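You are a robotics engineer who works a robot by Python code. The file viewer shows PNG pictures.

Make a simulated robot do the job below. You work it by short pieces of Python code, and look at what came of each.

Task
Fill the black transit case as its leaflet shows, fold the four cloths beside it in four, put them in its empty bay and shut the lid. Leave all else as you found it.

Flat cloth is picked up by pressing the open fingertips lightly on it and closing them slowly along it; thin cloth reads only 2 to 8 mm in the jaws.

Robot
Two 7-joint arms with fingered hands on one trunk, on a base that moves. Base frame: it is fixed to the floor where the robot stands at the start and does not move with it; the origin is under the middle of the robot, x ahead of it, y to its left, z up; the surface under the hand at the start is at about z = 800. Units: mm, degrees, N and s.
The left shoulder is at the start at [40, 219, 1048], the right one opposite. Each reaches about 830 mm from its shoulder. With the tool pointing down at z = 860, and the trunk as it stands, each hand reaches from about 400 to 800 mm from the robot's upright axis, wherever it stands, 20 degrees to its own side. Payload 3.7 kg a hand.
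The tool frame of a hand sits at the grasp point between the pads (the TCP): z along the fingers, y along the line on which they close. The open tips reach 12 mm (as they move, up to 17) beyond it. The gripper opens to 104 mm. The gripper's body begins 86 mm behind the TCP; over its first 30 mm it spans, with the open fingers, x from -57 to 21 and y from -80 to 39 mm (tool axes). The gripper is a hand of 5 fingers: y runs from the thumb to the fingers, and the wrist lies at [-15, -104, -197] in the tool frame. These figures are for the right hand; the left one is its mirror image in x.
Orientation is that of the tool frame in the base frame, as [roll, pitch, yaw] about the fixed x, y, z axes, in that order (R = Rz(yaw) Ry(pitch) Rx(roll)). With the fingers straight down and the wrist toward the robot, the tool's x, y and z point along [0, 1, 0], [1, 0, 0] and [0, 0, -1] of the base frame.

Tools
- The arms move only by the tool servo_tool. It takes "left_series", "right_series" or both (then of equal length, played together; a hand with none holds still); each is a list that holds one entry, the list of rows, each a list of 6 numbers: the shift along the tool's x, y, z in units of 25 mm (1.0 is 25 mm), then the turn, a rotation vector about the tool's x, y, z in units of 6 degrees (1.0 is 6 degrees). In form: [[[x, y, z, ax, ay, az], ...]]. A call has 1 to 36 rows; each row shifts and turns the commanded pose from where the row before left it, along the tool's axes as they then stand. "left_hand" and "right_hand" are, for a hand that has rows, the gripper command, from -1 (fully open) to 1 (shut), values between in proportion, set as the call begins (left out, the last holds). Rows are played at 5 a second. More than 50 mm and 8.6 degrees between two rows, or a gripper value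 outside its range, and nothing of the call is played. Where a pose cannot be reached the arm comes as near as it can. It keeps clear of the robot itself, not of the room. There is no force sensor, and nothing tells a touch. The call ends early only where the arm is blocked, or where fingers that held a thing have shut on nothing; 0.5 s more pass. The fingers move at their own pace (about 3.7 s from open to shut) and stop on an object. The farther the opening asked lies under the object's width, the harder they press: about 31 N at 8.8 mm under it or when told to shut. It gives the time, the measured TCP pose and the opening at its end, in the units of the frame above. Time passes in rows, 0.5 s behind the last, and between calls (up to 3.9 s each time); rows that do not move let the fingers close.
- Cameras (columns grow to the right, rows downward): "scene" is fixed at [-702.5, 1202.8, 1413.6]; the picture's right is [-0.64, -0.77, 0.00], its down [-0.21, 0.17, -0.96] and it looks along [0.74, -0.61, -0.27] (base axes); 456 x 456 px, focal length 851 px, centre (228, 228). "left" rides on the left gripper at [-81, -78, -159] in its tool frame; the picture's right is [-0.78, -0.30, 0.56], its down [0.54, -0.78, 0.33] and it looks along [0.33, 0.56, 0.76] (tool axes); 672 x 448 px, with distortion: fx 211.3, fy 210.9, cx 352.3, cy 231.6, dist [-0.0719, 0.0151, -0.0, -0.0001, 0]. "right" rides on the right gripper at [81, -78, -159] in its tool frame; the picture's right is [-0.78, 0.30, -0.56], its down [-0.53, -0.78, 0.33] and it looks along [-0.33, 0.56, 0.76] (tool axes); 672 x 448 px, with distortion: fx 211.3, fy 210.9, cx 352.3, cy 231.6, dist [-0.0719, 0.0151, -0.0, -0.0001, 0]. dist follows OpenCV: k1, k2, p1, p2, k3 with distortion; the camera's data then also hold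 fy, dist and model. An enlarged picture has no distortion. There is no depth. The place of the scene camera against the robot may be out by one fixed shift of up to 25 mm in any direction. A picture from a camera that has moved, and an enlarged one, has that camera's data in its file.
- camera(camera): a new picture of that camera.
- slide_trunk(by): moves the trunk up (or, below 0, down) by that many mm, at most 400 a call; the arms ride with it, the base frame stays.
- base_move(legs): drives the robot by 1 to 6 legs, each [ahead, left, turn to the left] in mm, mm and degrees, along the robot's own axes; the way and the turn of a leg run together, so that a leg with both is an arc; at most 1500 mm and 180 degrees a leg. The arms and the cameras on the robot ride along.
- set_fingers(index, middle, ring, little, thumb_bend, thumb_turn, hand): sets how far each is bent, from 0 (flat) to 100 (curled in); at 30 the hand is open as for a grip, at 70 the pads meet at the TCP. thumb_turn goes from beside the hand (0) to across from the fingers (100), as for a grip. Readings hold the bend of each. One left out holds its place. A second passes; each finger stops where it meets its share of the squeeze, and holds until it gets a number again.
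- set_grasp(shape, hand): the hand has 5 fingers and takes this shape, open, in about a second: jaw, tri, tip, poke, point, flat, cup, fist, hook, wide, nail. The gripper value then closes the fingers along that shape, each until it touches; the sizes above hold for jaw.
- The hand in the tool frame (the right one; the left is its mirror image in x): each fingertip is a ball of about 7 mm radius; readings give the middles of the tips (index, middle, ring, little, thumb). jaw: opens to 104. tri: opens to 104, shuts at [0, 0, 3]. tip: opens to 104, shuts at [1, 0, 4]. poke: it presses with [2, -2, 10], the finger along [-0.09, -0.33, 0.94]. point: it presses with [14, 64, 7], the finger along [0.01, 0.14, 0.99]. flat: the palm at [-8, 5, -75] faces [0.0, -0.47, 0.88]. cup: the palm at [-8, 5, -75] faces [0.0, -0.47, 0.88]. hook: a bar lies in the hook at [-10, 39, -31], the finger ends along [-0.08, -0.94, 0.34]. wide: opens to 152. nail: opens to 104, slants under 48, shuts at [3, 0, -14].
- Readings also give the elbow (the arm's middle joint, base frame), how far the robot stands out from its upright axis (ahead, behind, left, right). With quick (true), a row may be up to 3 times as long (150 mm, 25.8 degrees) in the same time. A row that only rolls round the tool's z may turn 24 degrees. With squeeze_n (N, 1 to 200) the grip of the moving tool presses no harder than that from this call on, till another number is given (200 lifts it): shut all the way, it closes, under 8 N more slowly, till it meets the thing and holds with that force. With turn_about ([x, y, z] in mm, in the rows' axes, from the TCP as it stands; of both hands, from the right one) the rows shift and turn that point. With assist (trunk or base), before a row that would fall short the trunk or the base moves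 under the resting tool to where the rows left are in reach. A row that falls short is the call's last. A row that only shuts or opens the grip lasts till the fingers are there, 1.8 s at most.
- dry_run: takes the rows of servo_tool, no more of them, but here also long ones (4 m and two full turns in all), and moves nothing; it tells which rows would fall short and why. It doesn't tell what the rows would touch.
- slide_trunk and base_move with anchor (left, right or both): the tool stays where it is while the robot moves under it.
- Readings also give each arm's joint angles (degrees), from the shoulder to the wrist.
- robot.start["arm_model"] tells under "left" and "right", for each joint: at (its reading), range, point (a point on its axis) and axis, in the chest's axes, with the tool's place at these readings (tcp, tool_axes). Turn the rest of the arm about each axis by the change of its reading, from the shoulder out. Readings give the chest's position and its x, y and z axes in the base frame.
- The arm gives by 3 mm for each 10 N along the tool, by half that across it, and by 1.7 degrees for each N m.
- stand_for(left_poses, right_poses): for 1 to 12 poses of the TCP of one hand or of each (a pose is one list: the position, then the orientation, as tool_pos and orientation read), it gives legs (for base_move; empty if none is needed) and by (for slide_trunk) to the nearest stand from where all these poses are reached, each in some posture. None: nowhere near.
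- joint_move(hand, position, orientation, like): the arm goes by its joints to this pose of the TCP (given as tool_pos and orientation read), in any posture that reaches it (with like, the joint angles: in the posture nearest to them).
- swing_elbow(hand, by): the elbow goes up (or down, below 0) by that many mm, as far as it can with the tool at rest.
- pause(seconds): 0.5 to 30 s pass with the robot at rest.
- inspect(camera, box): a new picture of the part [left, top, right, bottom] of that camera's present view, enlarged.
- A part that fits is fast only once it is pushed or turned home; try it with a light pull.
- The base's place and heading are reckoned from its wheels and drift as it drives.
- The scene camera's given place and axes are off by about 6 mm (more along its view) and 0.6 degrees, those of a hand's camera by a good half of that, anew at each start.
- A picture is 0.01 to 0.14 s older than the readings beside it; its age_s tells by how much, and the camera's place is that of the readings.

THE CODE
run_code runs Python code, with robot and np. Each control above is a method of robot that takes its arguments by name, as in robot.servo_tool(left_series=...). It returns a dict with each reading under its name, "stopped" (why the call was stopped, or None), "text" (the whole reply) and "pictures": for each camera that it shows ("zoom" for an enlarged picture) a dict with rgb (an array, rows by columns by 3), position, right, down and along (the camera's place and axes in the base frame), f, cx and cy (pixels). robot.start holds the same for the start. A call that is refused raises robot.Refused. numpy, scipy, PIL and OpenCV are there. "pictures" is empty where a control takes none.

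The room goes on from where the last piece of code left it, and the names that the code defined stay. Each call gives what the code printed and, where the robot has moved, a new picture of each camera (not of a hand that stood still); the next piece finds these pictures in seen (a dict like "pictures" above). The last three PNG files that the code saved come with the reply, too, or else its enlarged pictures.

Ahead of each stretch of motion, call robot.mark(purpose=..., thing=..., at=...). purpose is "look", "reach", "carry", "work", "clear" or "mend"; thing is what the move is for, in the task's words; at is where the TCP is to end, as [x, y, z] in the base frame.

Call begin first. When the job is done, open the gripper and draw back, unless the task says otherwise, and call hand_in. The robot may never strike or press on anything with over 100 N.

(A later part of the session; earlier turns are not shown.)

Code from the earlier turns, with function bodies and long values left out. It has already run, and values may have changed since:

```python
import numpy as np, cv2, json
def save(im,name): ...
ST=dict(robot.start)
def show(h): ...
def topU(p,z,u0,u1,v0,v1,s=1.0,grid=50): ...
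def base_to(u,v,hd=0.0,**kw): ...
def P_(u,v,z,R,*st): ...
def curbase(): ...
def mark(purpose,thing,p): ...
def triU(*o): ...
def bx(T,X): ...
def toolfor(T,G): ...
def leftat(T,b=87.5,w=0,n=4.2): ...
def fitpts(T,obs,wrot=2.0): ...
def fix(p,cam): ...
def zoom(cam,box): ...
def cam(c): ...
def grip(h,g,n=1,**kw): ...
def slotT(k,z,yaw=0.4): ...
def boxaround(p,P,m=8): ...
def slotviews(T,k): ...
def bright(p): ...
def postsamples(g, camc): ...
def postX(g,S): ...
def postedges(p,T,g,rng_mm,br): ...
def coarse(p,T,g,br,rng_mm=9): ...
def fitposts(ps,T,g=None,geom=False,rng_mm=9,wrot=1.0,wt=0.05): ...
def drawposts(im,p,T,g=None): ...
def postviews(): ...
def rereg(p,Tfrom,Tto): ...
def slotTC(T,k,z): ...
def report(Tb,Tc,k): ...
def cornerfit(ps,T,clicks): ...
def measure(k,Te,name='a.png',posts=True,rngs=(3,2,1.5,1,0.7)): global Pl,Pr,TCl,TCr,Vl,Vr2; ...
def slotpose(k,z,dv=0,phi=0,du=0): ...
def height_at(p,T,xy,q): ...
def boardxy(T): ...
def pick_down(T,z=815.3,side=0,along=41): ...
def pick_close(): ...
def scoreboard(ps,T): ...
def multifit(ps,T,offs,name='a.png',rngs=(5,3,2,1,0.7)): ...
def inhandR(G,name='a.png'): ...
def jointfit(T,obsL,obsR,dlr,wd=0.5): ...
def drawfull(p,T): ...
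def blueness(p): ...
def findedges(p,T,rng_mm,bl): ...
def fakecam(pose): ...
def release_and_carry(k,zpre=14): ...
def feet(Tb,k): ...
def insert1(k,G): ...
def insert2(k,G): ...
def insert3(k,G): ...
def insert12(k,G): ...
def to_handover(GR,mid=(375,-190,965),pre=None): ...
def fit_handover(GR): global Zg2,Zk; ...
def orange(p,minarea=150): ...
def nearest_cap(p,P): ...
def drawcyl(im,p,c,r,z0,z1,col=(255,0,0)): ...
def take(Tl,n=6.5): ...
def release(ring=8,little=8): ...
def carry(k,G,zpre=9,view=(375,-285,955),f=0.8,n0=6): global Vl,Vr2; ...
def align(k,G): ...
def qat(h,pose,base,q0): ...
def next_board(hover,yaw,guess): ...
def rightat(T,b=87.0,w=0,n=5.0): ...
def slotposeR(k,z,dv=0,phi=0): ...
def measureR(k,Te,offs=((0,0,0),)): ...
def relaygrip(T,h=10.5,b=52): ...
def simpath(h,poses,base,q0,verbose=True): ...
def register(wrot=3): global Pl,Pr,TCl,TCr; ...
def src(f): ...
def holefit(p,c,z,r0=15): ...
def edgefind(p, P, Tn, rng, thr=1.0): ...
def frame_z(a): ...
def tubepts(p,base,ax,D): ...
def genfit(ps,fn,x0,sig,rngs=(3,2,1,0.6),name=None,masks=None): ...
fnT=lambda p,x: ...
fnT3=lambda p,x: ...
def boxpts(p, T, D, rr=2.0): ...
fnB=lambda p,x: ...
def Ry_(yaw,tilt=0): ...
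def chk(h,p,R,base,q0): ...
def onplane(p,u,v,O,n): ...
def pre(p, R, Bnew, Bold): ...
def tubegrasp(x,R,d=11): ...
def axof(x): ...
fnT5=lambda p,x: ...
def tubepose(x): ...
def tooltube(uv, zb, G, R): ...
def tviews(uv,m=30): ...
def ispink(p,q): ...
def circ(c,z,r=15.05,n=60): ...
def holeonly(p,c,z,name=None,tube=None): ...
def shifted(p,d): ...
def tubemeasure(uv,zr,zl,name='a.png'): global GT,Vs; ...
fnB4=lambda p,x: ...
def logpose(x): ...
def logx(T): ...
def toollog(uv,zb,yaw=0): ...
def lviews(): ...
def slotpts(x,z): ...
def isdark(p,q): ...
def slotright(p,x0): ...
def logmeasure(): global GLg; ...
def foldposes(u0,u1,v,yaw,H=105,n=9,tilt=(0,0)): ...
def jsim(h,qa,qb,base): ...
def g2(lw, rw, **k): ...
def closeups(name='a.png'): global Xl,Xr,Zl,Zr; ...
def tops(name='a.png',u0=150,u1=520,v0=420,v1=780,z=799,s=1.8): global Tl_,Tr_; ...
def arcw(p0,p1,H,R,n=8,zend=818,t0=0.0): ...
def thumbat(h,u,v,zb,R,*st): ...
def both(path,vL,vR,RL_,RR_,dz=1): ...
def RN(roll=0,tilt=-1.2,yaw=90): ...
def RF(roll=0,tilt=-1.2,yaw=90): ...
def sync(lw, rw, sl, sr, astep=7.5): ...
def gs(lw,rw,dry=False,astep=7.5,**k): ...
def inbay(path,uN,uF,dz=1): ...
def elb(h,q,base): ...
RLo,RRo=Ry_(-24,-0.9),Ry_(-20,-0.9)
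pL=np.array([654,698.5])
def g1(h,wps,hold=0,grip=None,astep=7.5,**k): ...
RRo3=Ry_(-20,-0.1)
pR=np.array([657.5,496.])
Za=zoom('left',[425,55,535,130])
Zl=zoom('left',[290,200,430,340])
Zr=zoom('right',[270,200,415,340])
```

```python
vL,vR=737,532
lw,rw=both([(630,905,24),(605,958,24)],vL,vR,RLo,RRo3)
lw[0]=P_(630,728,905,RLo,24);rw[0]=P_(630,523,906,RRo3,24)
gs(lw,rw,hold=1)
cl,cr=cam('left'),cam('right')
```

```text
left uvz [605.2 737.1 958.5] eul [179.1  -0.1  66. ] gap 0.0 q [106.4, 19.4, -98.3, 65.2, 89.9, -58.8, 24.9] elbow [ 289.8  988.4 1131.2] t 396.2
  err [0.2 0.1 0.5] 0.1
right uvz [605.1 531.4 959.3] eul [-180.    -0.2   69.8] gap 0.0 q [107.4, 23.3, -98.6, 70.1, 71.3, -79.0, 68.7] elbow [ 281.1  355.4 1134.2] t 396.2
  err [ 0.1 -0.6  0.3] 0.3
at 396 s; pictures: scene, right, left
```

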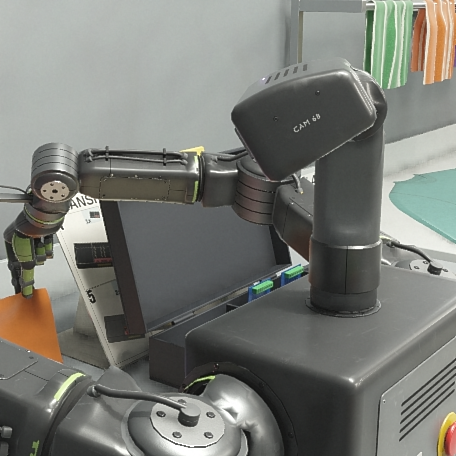

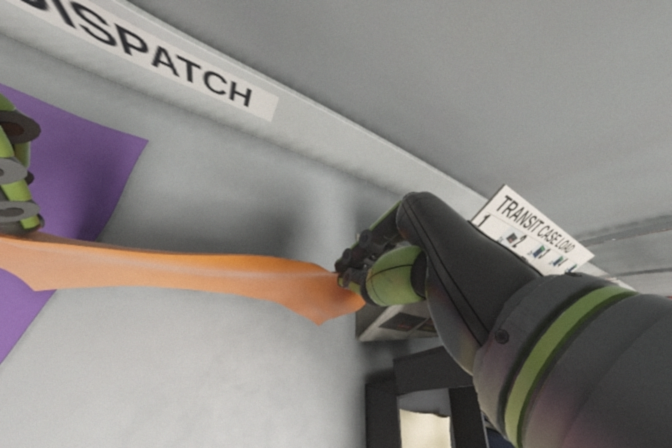

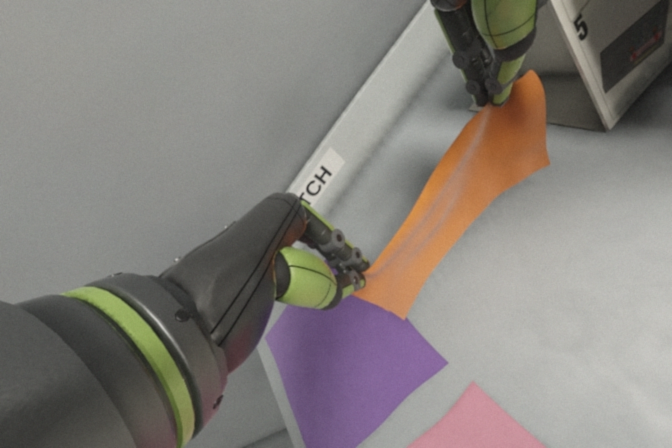

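```python
print(triU((cl,404,320),(cr,38,291)),triU((cl,549,163),(cr,320,324)))
Z1=zoom('left',[345,60,585,330]);Z2=zoom('right',[0,200,380,340]);save(np.hstack([Z1['rgb'],Z2['rgb']]),'a.png')
```

```text
(array([578.8, 766.8, 826.1]), [3.5, 3.5]) (array([559.7, 490.8, 811. ]), [2.2, 2.2])
at 398 s; pictures: a.png
```

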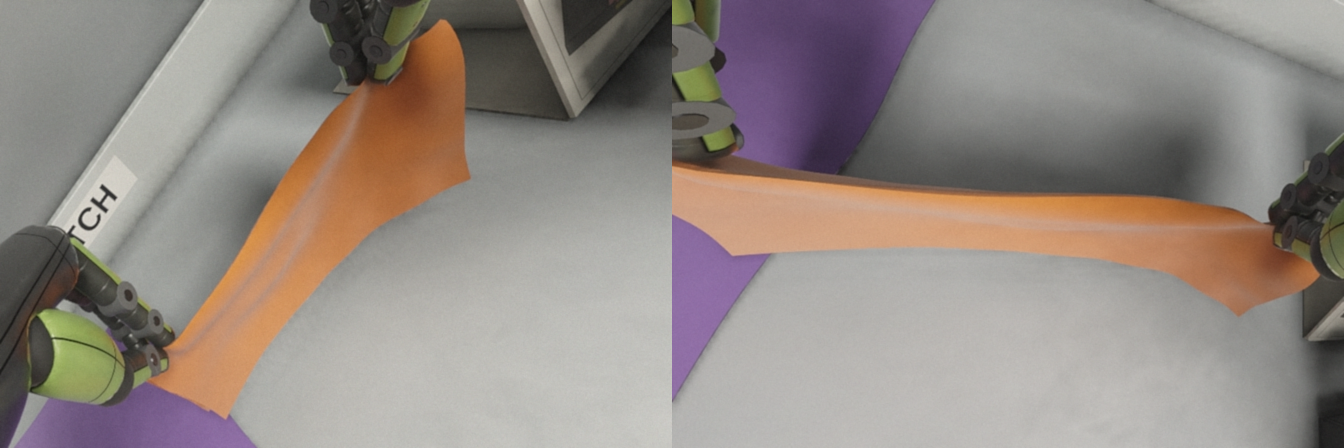

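```python
lw,rw=both([(500,931,21),(440,904,20),(398,866,20),(366,822,20)],720,514,RLo,RRo3)
gs(lw,rw,dry=True);gs(lw,rw)
tops('b.png',300,570,420,790)
```

```text
16 every row is in reach
left uvz [365.  719.  822.8] eul [179.    0.1  66.2] gap 0.0 q [102.2, 33.3, -109.1, 128.1, 50.9, -64.8, 83.8] elbow [ 266.1 1059.  1099. ] t 401.5
  err [-1.  -1.   0.8] 0.2
right uvz [366.3 513.2 824.5] eul [180.   -0.4  69.8] gap 0.0 q [101.0, 45.5, -107.7, 133.9, 53.6, -90.0, 111.5] elbow [ 228.3  250.2 1086. ] t 401.5
  err [ 0.3 -0.8  1.5] 0.5
at 402 s; pictures: scene, right, left, b.png
```

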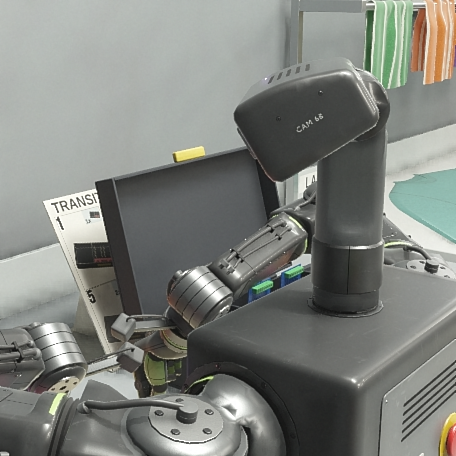

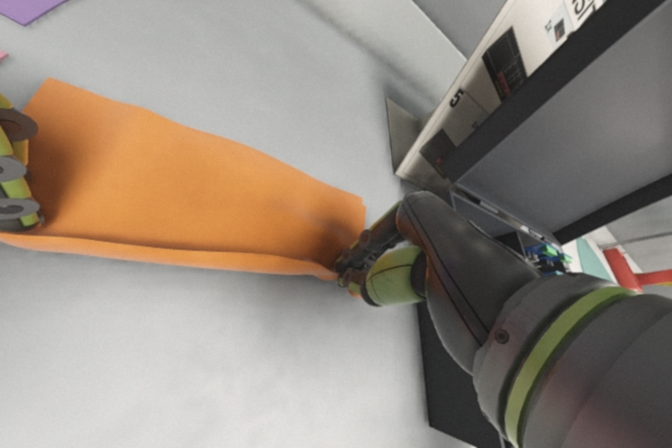

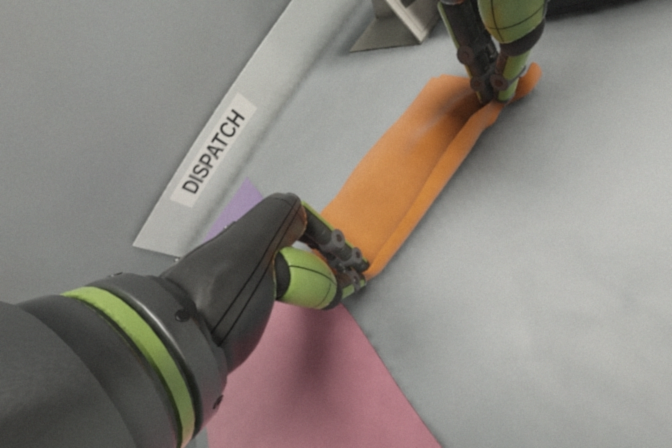

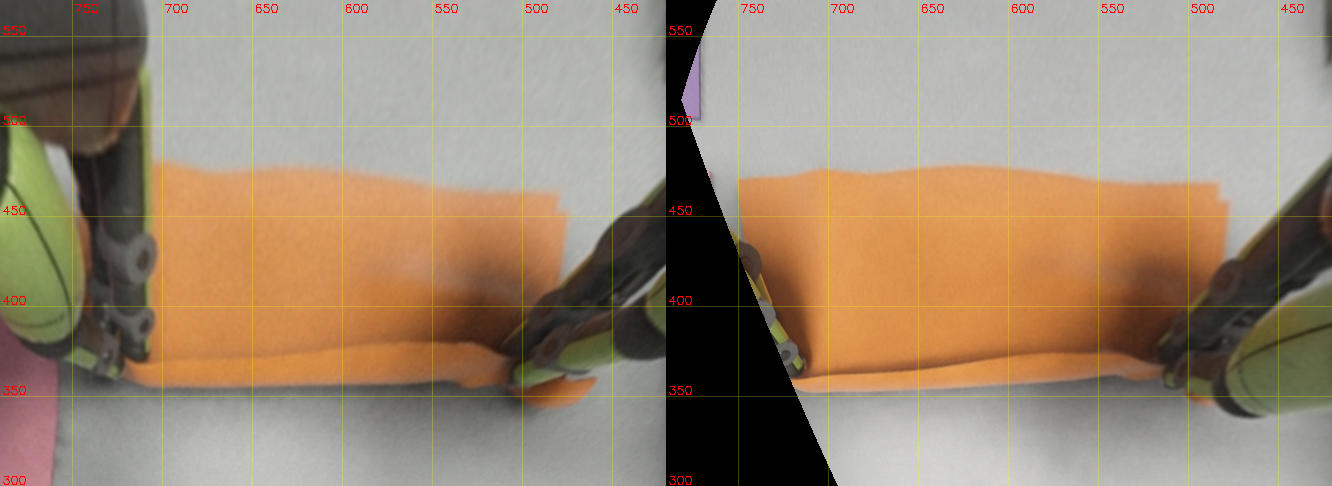

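```python
mark('clear','cloth',(410,615,880))
lw=[P_(366,720,822,RLo),P_(366,720,822,RLo),P_(358,720,830,RLo,3),P_(358,722,862,RLo,17),P_(362,722,880,RN(2,-1,55),25)]
rw=[P_(366,514,823,RRo3),P_(366,514,823,RRo3),P_(358,514,831,RRo3,3),P_(362,514,863,RRo3,17),P_(425,520,880,RF(0,-0.3,30),25)]
gs(lw,rw,lg=0.04,rg=0.04,astep=8.3)
tops('b.png',300,570,420,790)
```

```text
left uvz [361.5 721.8 880.6] eul [178.9  -2.1  35.2] gap 50.4 q [110.5, 41.1, -106.9, 124.2, 77.7, -46.5, 35.5] elbow [ 232.9 1095.2 1130.1] t 405.9
  err [-0.5 -0.2  0.6] 0.2
right uvz [425.4 518.8 880.7] eul [180.   -0.1 120.2] gap 50.1 q [106.8, 56.6, -103.9, 118.4, 76.4, -54.7, 37.9] elbow [ 179.9  208.7 1097. ] t 405.9
  err [ 0.4 -1.2  0.7] 0.4
at 406 s; pictures: scene, right, left, b.png
```

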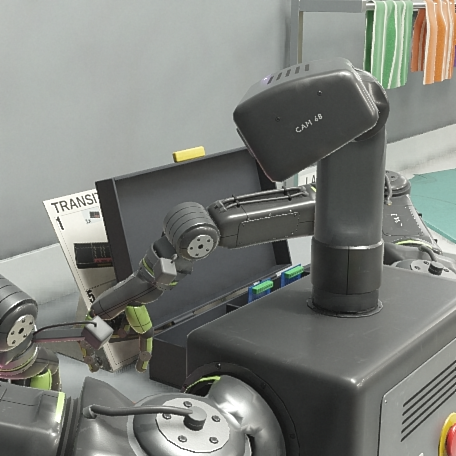

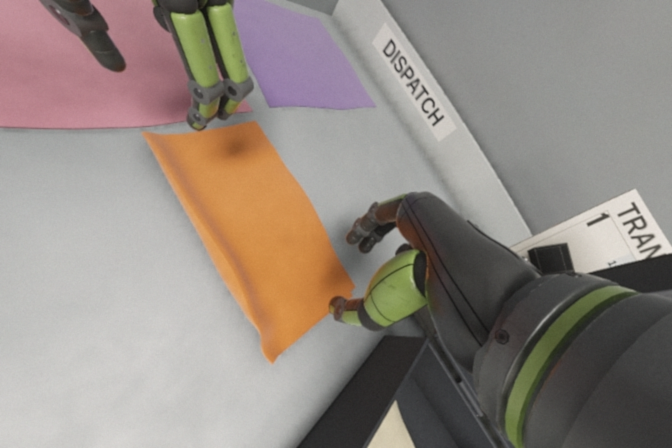

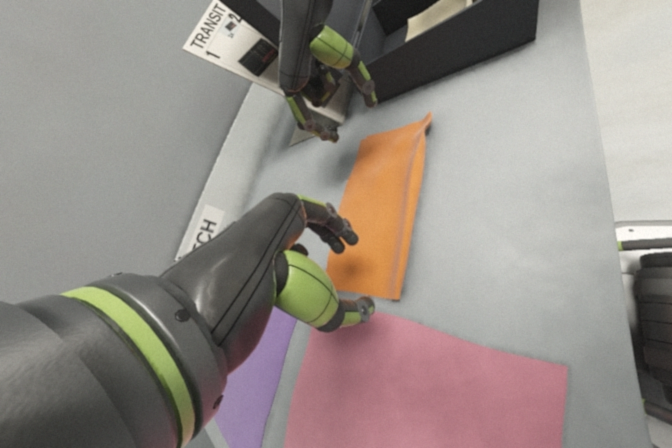

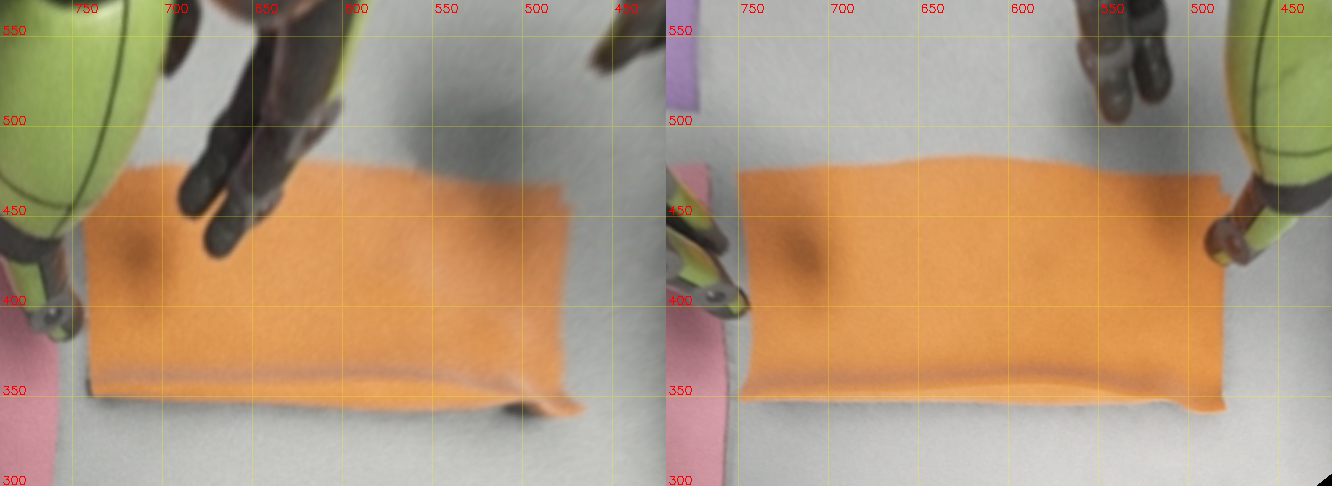

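```python
Rn,Rf=RN(5,-1.0),RF(0,-0.2)
pN=np.array([359,611.]);pF=np.array([454.5,612.])
mark('reach','cloth',(407,611,811))
lw=[P_(359,695,868,RN(4,-1,75),25),P_(pN[0],630,845,Rn,25),P_(*pN,822,Rn,16),P_(*pN,809.5,Rn,5.5)]
rw=[P_(452,540,868,RF(0,0,72),12),P_(pF[0],592,845,Rf,18),P_(*pF,822,Rf,16),P_(*pF,810,Rf,5.5)]
gs(lw,rw,dry=True,astep=8.3);gs(lw,rw,astep=8.3)
print(ST['left_fingertips'],ST['right_fingertips'])
Zl=zoom('left',[290,190,440,350]);Zr=zoom('right',[265,190,415,350]);save(np.hstack([Zl['rgb'],Zr['rgb']]),'a.png')
```

```text
15 every row is in reach
left uvz [358.8 611.2 810.9] eul [179.2  -5.2  -0.1] gap 50.5 q [97.2, 21.2, -105.5, 104.8, 94.3, -37.7, -10.3] elbow [ 296.2  998.1 1079.1] t 409.4
  err [-0.2  0.2  1.4] 0.3
right uvz [454.7 611.2 812. ] eul [ 179.7    0.1 -179.9] gap 50.3 q [88.6, 35.4, -94.6, 85.5, 116.6, -57.3, -49.3] elbow [ 265.3  295.7 1038. ] t 409.4
  err [ 0.2 -0.8  2. ] 0.2
[[-9.2, 31.9, 4.6], [9.8, 32.0, 3.9], [24.4, -6.5, -55.3], [35.7, -8.3, -61.7], [1.3, -33.6, 3.3]] [[7.6, 31.2, 4.2], [-8.6, 32.5, 4.2], [-24.3, -6.8, -55.4], [-36.3, -8.4, -61.5], [-0.3, -33.1, 2.8]]
at 409 s; pictures: scene, right, left, a.png
```

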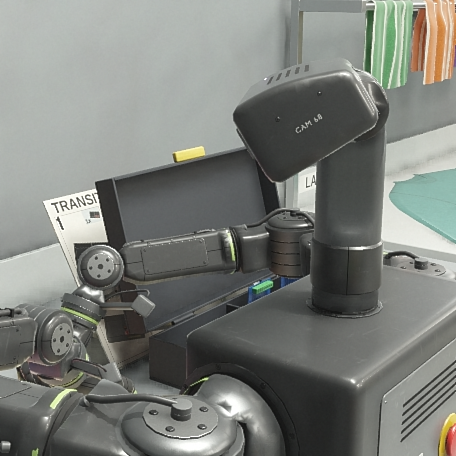

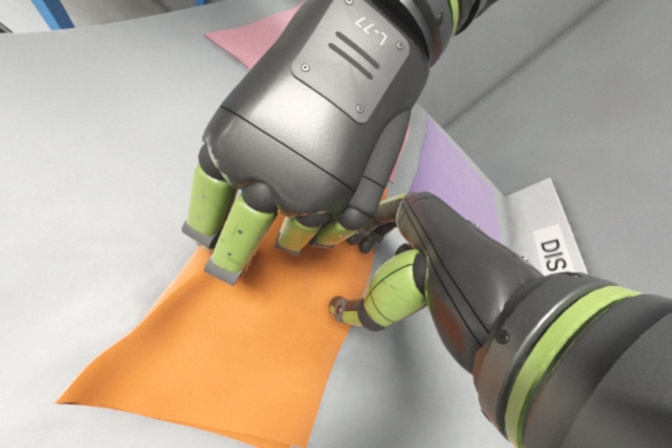

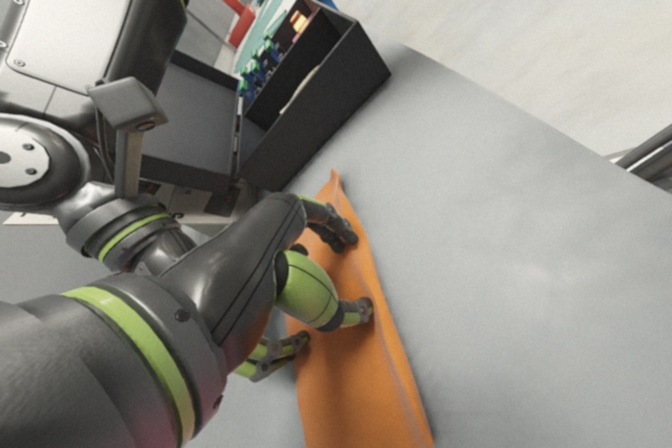

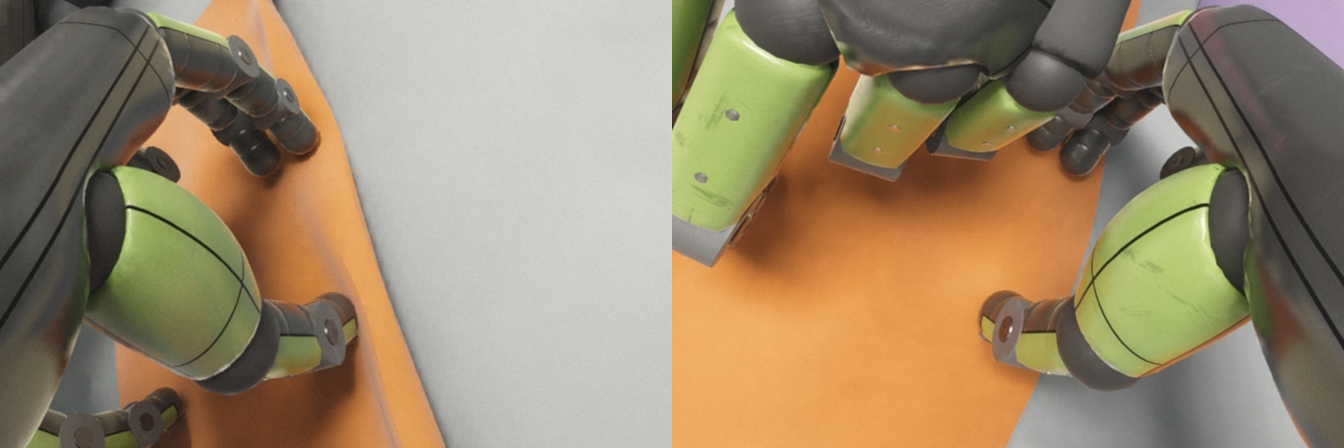

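```python
g2([P_(*pN,808.7,Rn)],[P_(*pF,809.8,Rf)],lg=1,rg=1,hold=10,squeeze_n=28)
print(ST['left_finger_gap'],ST['left_fingertips'],ST['right_finger_gap'],ST['right_fingertips'])
Zl=zoom('left',[290,190,440,350]);Zr=zoom('right',[265,190,415,350]);save(np.hstack([Zl['rgb'],Zr['rgb']]),'a.png')
```

```text
left uvz [358.6 610.8 810.4] eul [179.1  -5.3  -0.1] gap 0.0 q [97.1, 21.2, -105.6, 104.9, 94.1, -37.6, -10.1] elbow [ 297.3  997.5 1079.1] t 414.1
  err [-0.4 -0.2  1.7] 0.3
right uvz [454.7 611.5 812.6] eul [ 179.7    0.1 -180. ] gap 0.0 q [88.7, 35.3, -94.5, 85.4, 116.6, -57.5, -49.2] elbow [ 265.3  295.6 1039. ] t 414.1
  err [ 0.2 -0.5  2.8] 0.1
0.0 [[-8.9, -1.5, 3.2], [9.3, 0.3, 4.6], [25.5, -3.7, -66.9], [37.4, -6.8, -69.8], [0.5, -15.3, 1.9]] 0.0 [[8.7, 3.8, 4.4], [-9.0, 1.6, 4.5], [-24.9, -3.1, -66.1], [-37.4, -6.0, -71.4], [0.8, -12.3, 3.9]]
at 414 s; pictures: scene, right, left, a.png
```

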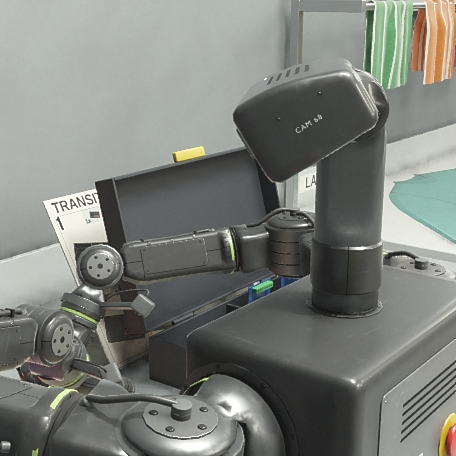

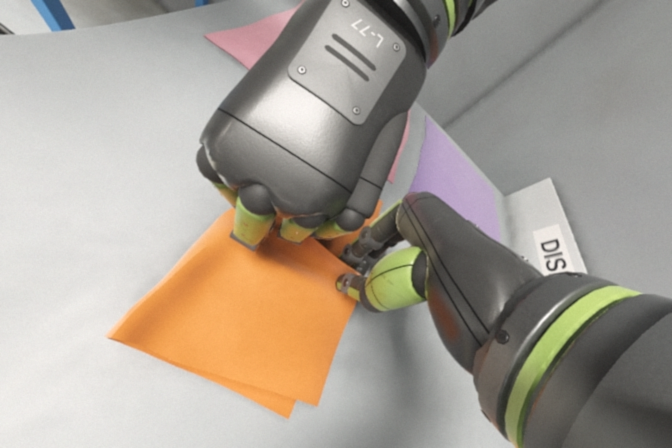

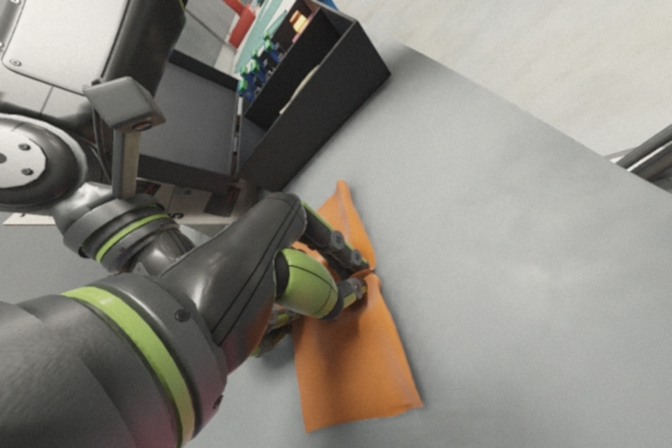

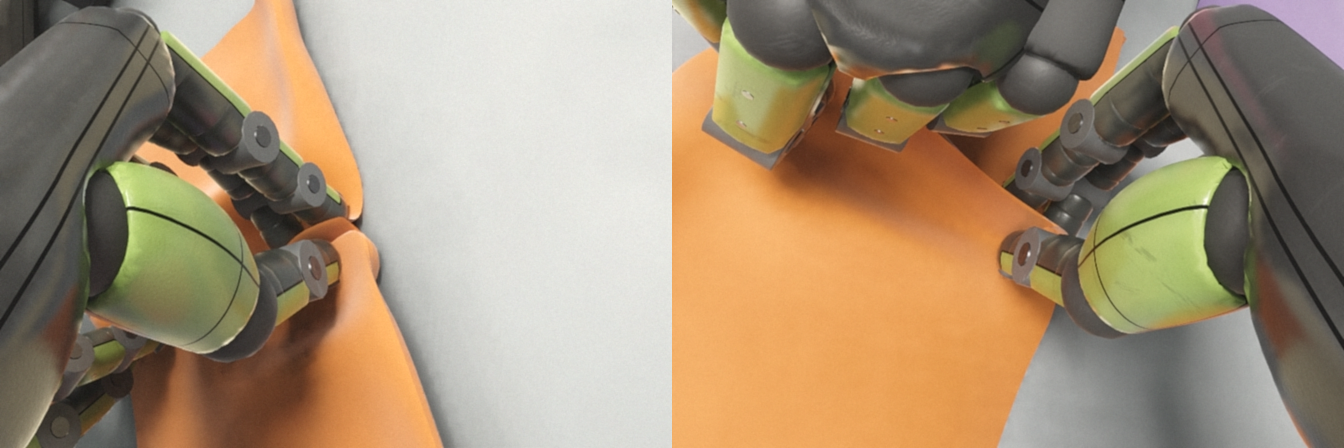

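```python
mark('work','cloth',(400,611,975))
gs([P_(*pN,824,Rn,7),P_(pN[0]-2,pN[1],875,Rn,18)],[P_(*pF,825,Rf,7),P_(pF[0]-1,pF[1],876,Rf,18)])
Zl=zoom('left',[250,190,440,400]);Zr=zoom('right',[170,200,415,400]);save(np.hstack([Zl['rgb'],Zr['rgb']]),'a.png')
```

```text
left uvz [356.  610.3 874.9] eul [179.2  -5.2   0. ] gap 0.0 q [103.1, 22.2, -100.5, 105.7, 101.7, -43.4, -10.9] elbow [ 290.2 1002.6 1112. ] t 415.7
  err [-1.  -0.7 -0.1] 0.3
right uvz [453.5 611.2 877.1] eul [ 179.7    0.  -180. ] gap 0.0 q [95.2, 35.7, -92.6, 86.0, 119.8, -62.8, -46.0] elbow [ 264.   294.  1069.9] t 415.7
  err [ 0.  -0.8  1.1] 0.1
at 416 s; pictures: scene, right, left, a.png
```

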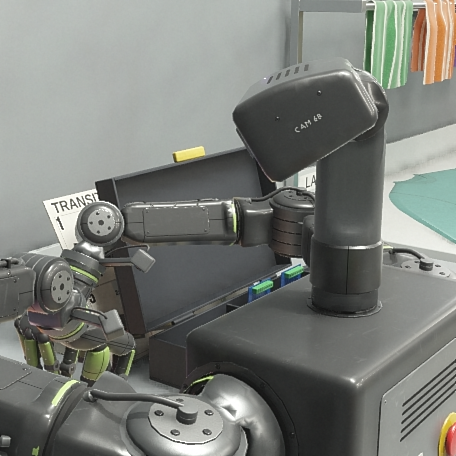

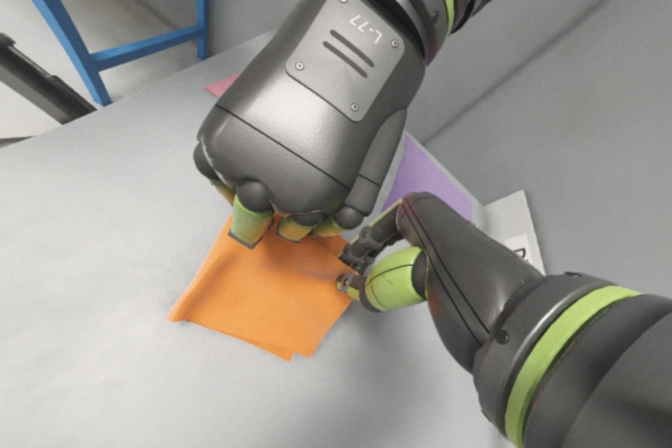

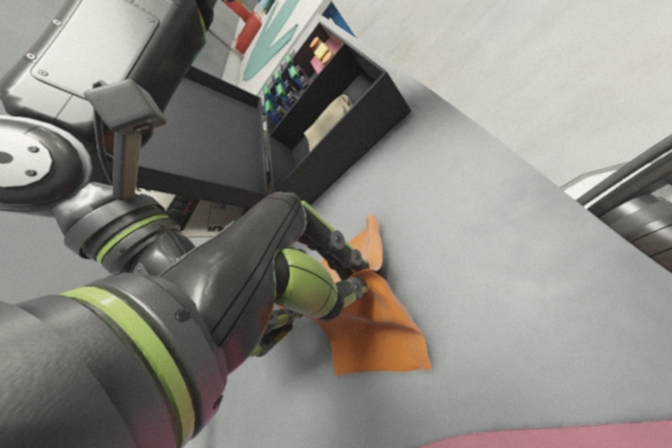

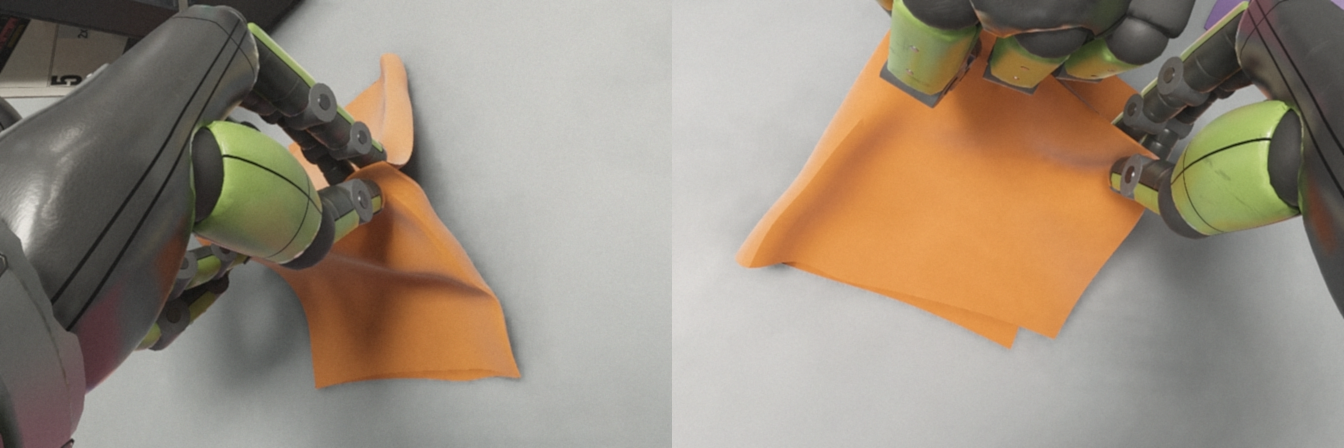

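```python
gs([P_(356,630,950,Rn,26),P_(356,656,985,Rn,24)],[P_(455,631,951,Rf,26),P_(455,657,986,Rf,24)])
mark('carry','cloth',(346,260,840))
b=curbase();base_to(-46.5-60,681-186,0);CMD={};show('left');show('right')
cl=cam('left');cr=cam('right')
Za=zoom('left',[310,140,470,300]);Zb=zoom('right',[60,200,360,440])
save(np.hstack([topU(Za,872,190,490,170,440,2),topU(Zb,872,190,490,170,440,2)]),'a.png')
```

```text
left uvz [354.9 656.9 986.1] eul [179.1  -5.3   0.1] gap 0.0 q [111.8, 29.8, -90.7, 105.0, 116.1, -57.0, -17.2] elbow [ 260.8 1042.  1151.9] t 417.1
  err [-1.1  0.9  1.1] 0.3
right uvz [453.6 657.9 987.7] eul [ 179.7   -0.1 -180. ] gap 0.0 q [105.6, 27.0, -88.5, 78.0, 125.0, -71.5, -39.2] elbow [ 276.5  336.  1124.9] t 417.1
  err [-1.4  0.9  1.7] 0.1
None [-221.6, 454.3, 14.1] [-105.1  494.4    0. ] [560.0, 400.0, 420.0, 410.0] [-219.6, 455.4, 1045.3]
left uvz [294.6 470.  985.9] eul [179.2  -5.3   0.3] gap 0.0 q [111.8, 29.8, -90.7, 104.9, 116.2, -57.1, -17.2] elbow [ 198.8  855.1 1152. ] t 419.2
right uvz [393.3 471.2 988.3] eul [ 179.6   -0.1 -179.9] gap 0.0 q [105.6, 27.0, -88.4, 77.9, 125.0, -71.6, -39.2] elbow [ 217.   151.  1125.1] t 419.2
at 420 s; pictures: scene, right, left, a.png
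```

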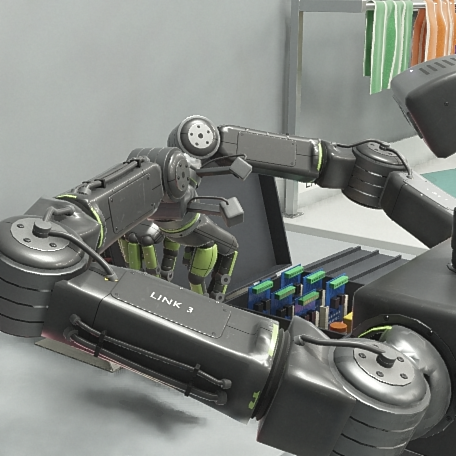

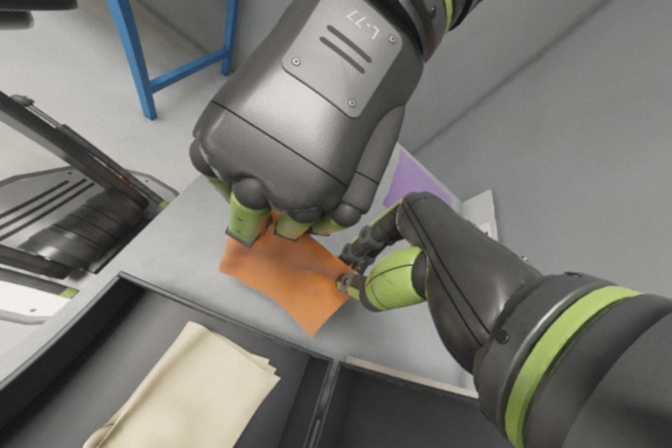

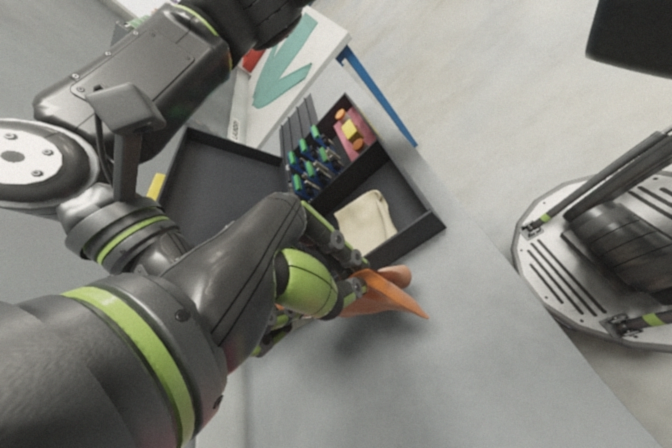

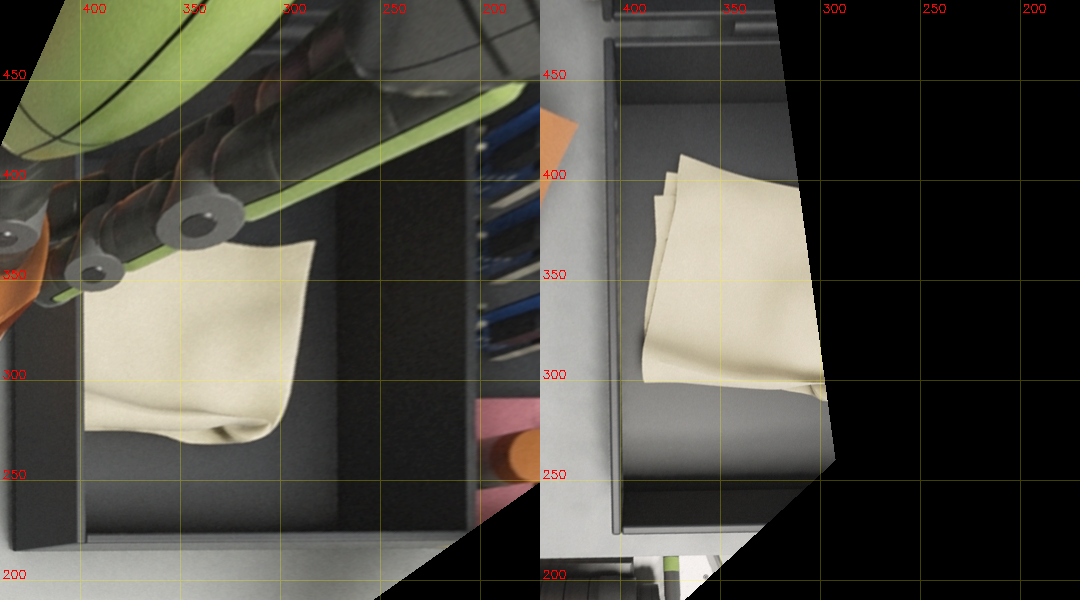

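```python
path=[(458,968,30),(400,955,28),(335,920,24),(292,886,20),(270,863,16),(258,847,12)]
lw,rw=inbay(path,280,379)
gs(lw,rw,dry=True);gs(lw,rw)
print(ST['right_fingertips'],ST['left_fingertips'])
Zl=zoom('left',[250,190,460,420]);Zr=zoom('right',[150,170,415,400]);save(np.hstack([Zl['rgb'],Zr['rgb']]),'a.png')
```

```text
15 every row is in reach
left uvz [280.2 257.6 846.6] eul [178.9  -4.9  -0.1] gap 0.0 q [94.1, -6.6, -94.7, 82.0, 91.1, -47.1, -2.2] elbow [ 247.2  659.8 1065. ] t 424.5
  err [ 0.2 -0.4 -0.4] 0.2
right uvz [379.1 257.8 846.5] eul [ 179.7   -0.1 -179.9] gap 0.0 q [91.2, 56.2, -91.5, 86.3, 124.0, -71.9, -65.5] elbow [ 129.8   24.2 1048.1] t 424.5
  err [ 0.1 -0.2 -1.5] 0.2
[[8.7, 3.8, 4.4], [-7.8, 2.7, 3.4], [-24.9, -3.1, -66.1], [-37.4, -6.0, -71.4], [0.8, -12.3, 3.9]] [[-8.9, -1.5, 3.2], [9.3, 0.3, 4.6], [25.5, -3.7, -66.9], [37.4, -6.8, -69.8], [0.5, -15.3, 1.9]]
at 425 s; pictures: scene, right, left, a.png
```

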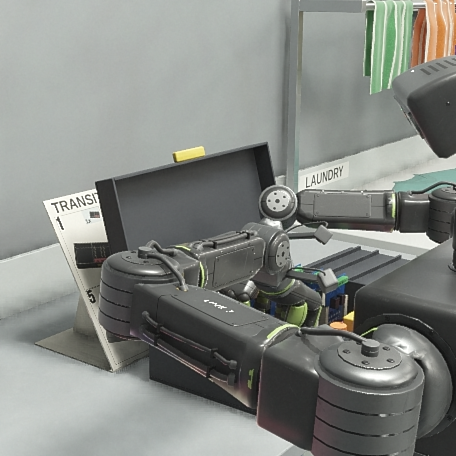

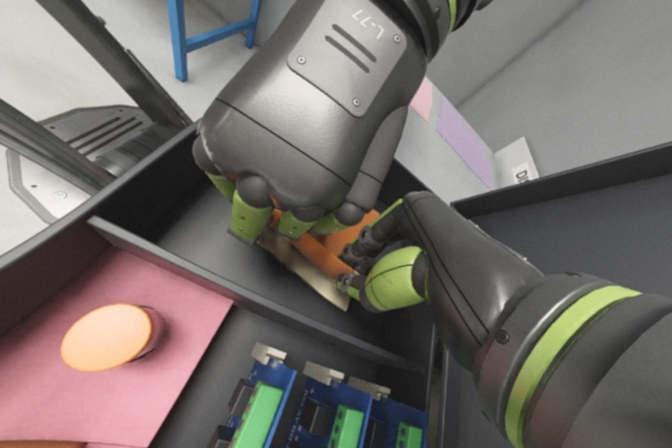

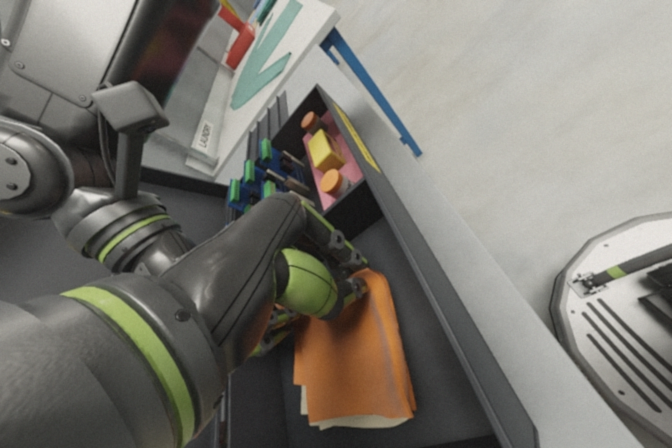

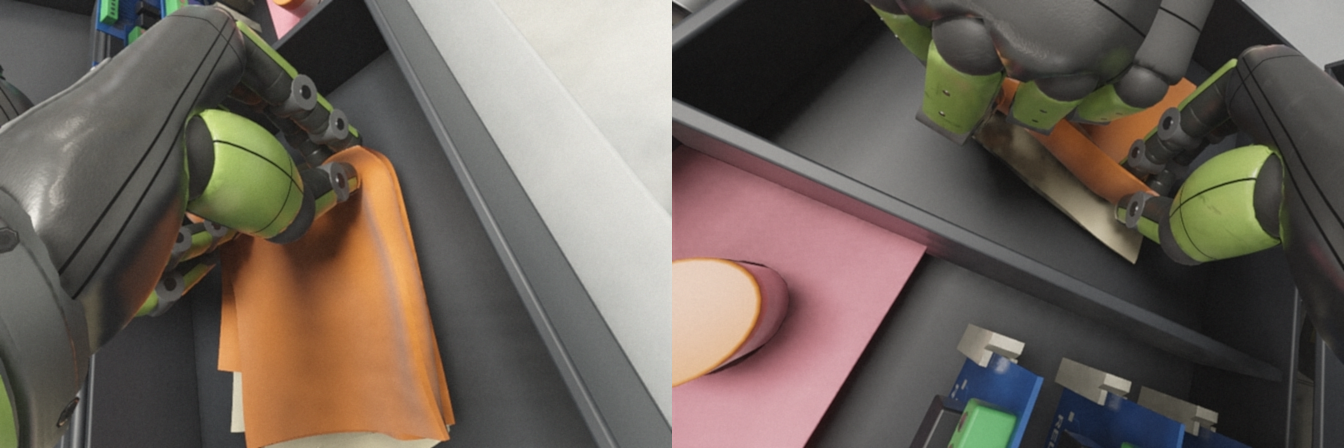

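```python
def letgo(uN,uF,v,z):
    mark('clear','cloth',((uN+uF)/2,v+15,z+85))
    lw=[P_(uN,v,z,Rn)]*4+[P_(uN,v,z+12,Rn,6),P_(uN,v+15,max(z+75,925),Rn,28)]
    rw=[P_(uF,v,z+1,Rf)]*4+[P_(uF,v,z+13,Rf,6),P_(uF,v+5,max(z+76,926),Rf,28)]
    gs(lw,rw,lg=0.55,rg=0.55)
    Zl=zoom('left',[290,220,470,410]);Zr=zoom('right',[200,170,380,340]);save(np.hstack([Zl['rgb'],Zr['rgb']]),'a.png')
letgo(280,379,258,847)
```

```text
left uvz [280.  273.2 925.6] eul [178.9  -4.9   0.1] gap 22.1 q [100.1, -3.8, -87.1, 83.5, 96.6, -54.9, -3.0] elbow [ 244.5  674.8 1101.9] t 427.8
  err [0.  0.2 0.6] 0.2
right uvz [379.2 263.  925.7] eul [ 179.7    0.  -179.9] gap 25.5 q [99.2, 54.7, -89.1, 84.7, 126.5, -79.5, -60.1] elbow [ 133.1   29.6 1078. ] t 427.8
  err [ 0.2 -0.  -0.3] 0.1
at 428 s; pictures: scene, right, left, a.png
```

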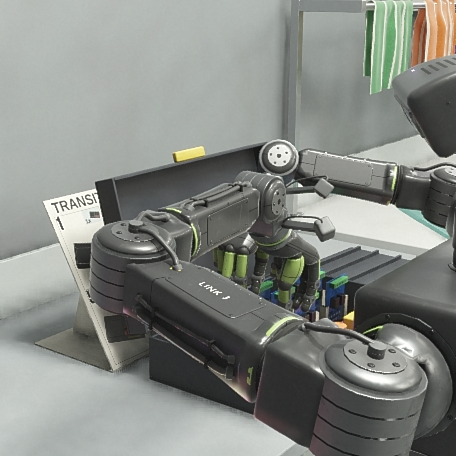

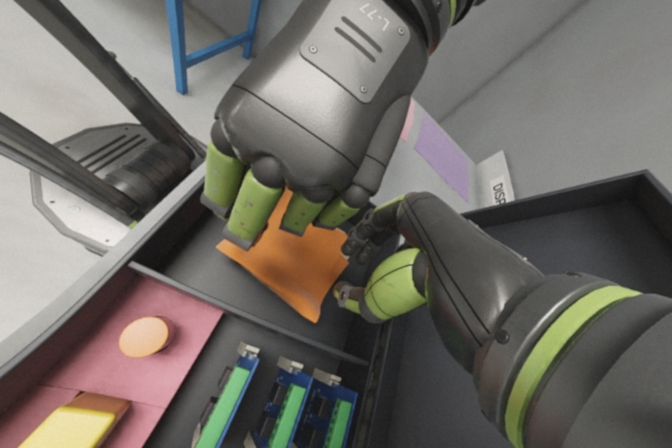

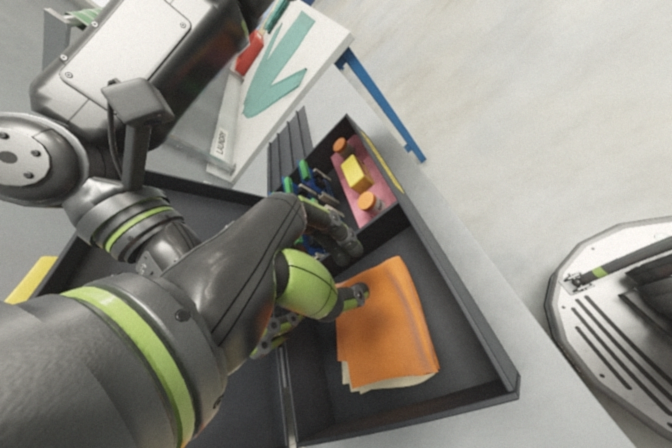

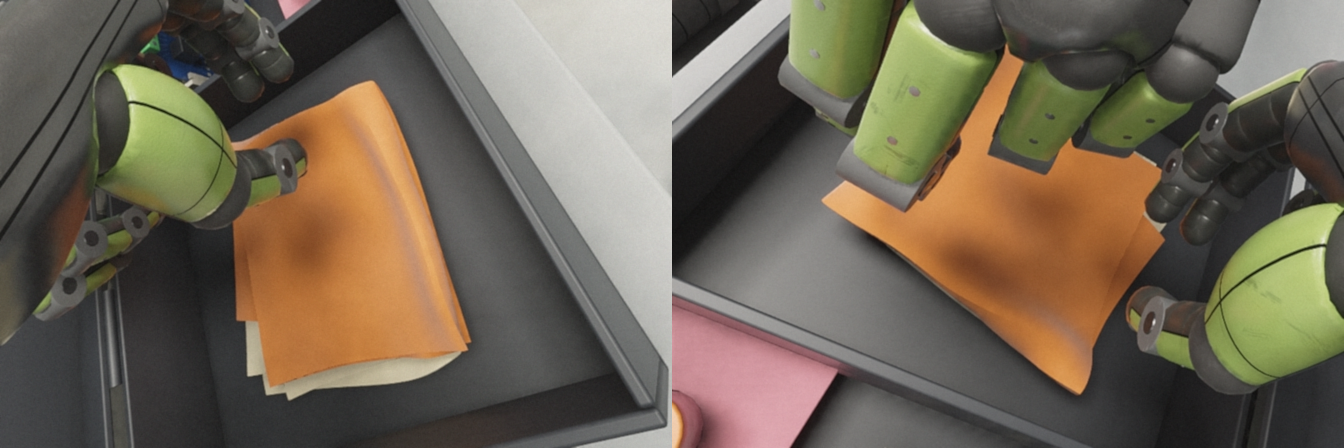

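```python
mark('reach','cloth',(343,897,811))
RLp,RRp=Ry_(-12,-1.0),Ry_(12,-0.2)
lw=[P_(290,410,945,RN(3,-1,72),36),P_(335,530,945,Ry_(-40),32),P_(375,612,940,RLp,30)]
rw=[P_(378,280,945,RF(0,0,68),36),P_(375,330,945,Ry_(40),30),P_(375,378,940,RRp,30)]
gs(lw,rw,dry=True,astep=8.3);gs(lw,rw,lg=0.08,rg=0.08,astep=8.3)
base_to(-185,897,0);CMD={};show('left');show('right')
tops('a.png',170,520,720,1080,799,1.8)
```

```text
13 every row is in reach
left uvz [375.2 612.2 940.3] eul [179.1   0.2  78.2] gap 46.1 q [112.5, 43.9, -98.9, 116.7, 73.4, -70.8, 65.7] elbow [ 159.7  920.8 1136. ] t 431.0
  err [0.2 0.2 0.3] 0.3
right uvz [375.  378.3 939.7] eul [179.8  -0.1 102. ] gap 47.3 q [115.0, 43.7, -101.9, 116.5, 74.9, -69.3, 65.7] elbow [ 158.    72.1 1145. ] t 431.0
  err [-0.   0.3 -0.3] 0.1
None [-397.3, 827.0, 14.1] [-185.4  898.6    0. ] [550.0, 410.0, 490.0, 490.0] [-396.2, 826.8, 1045.3]
left uvz [ 293.7 1015.1  939.9] eul [179.1   0.2  78.1] gap 46.1 q [112.5, 43.9, -98.9, 116.8, 73.3, -70.8, 65.7] elbow [  77.4 1323.7 1135.9] t 434.0
right uvz [293.5 781.4 939.5] eul [179.8   0.  102. ] gap 47.3 q [114.9, 43.7, -101.8, 116.4, 75.0, -69.3, 65.7] elbow [  77.1  474.3 1145. ] t 434.0
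at 434 s; pictures: scene, right, left, a.png
```

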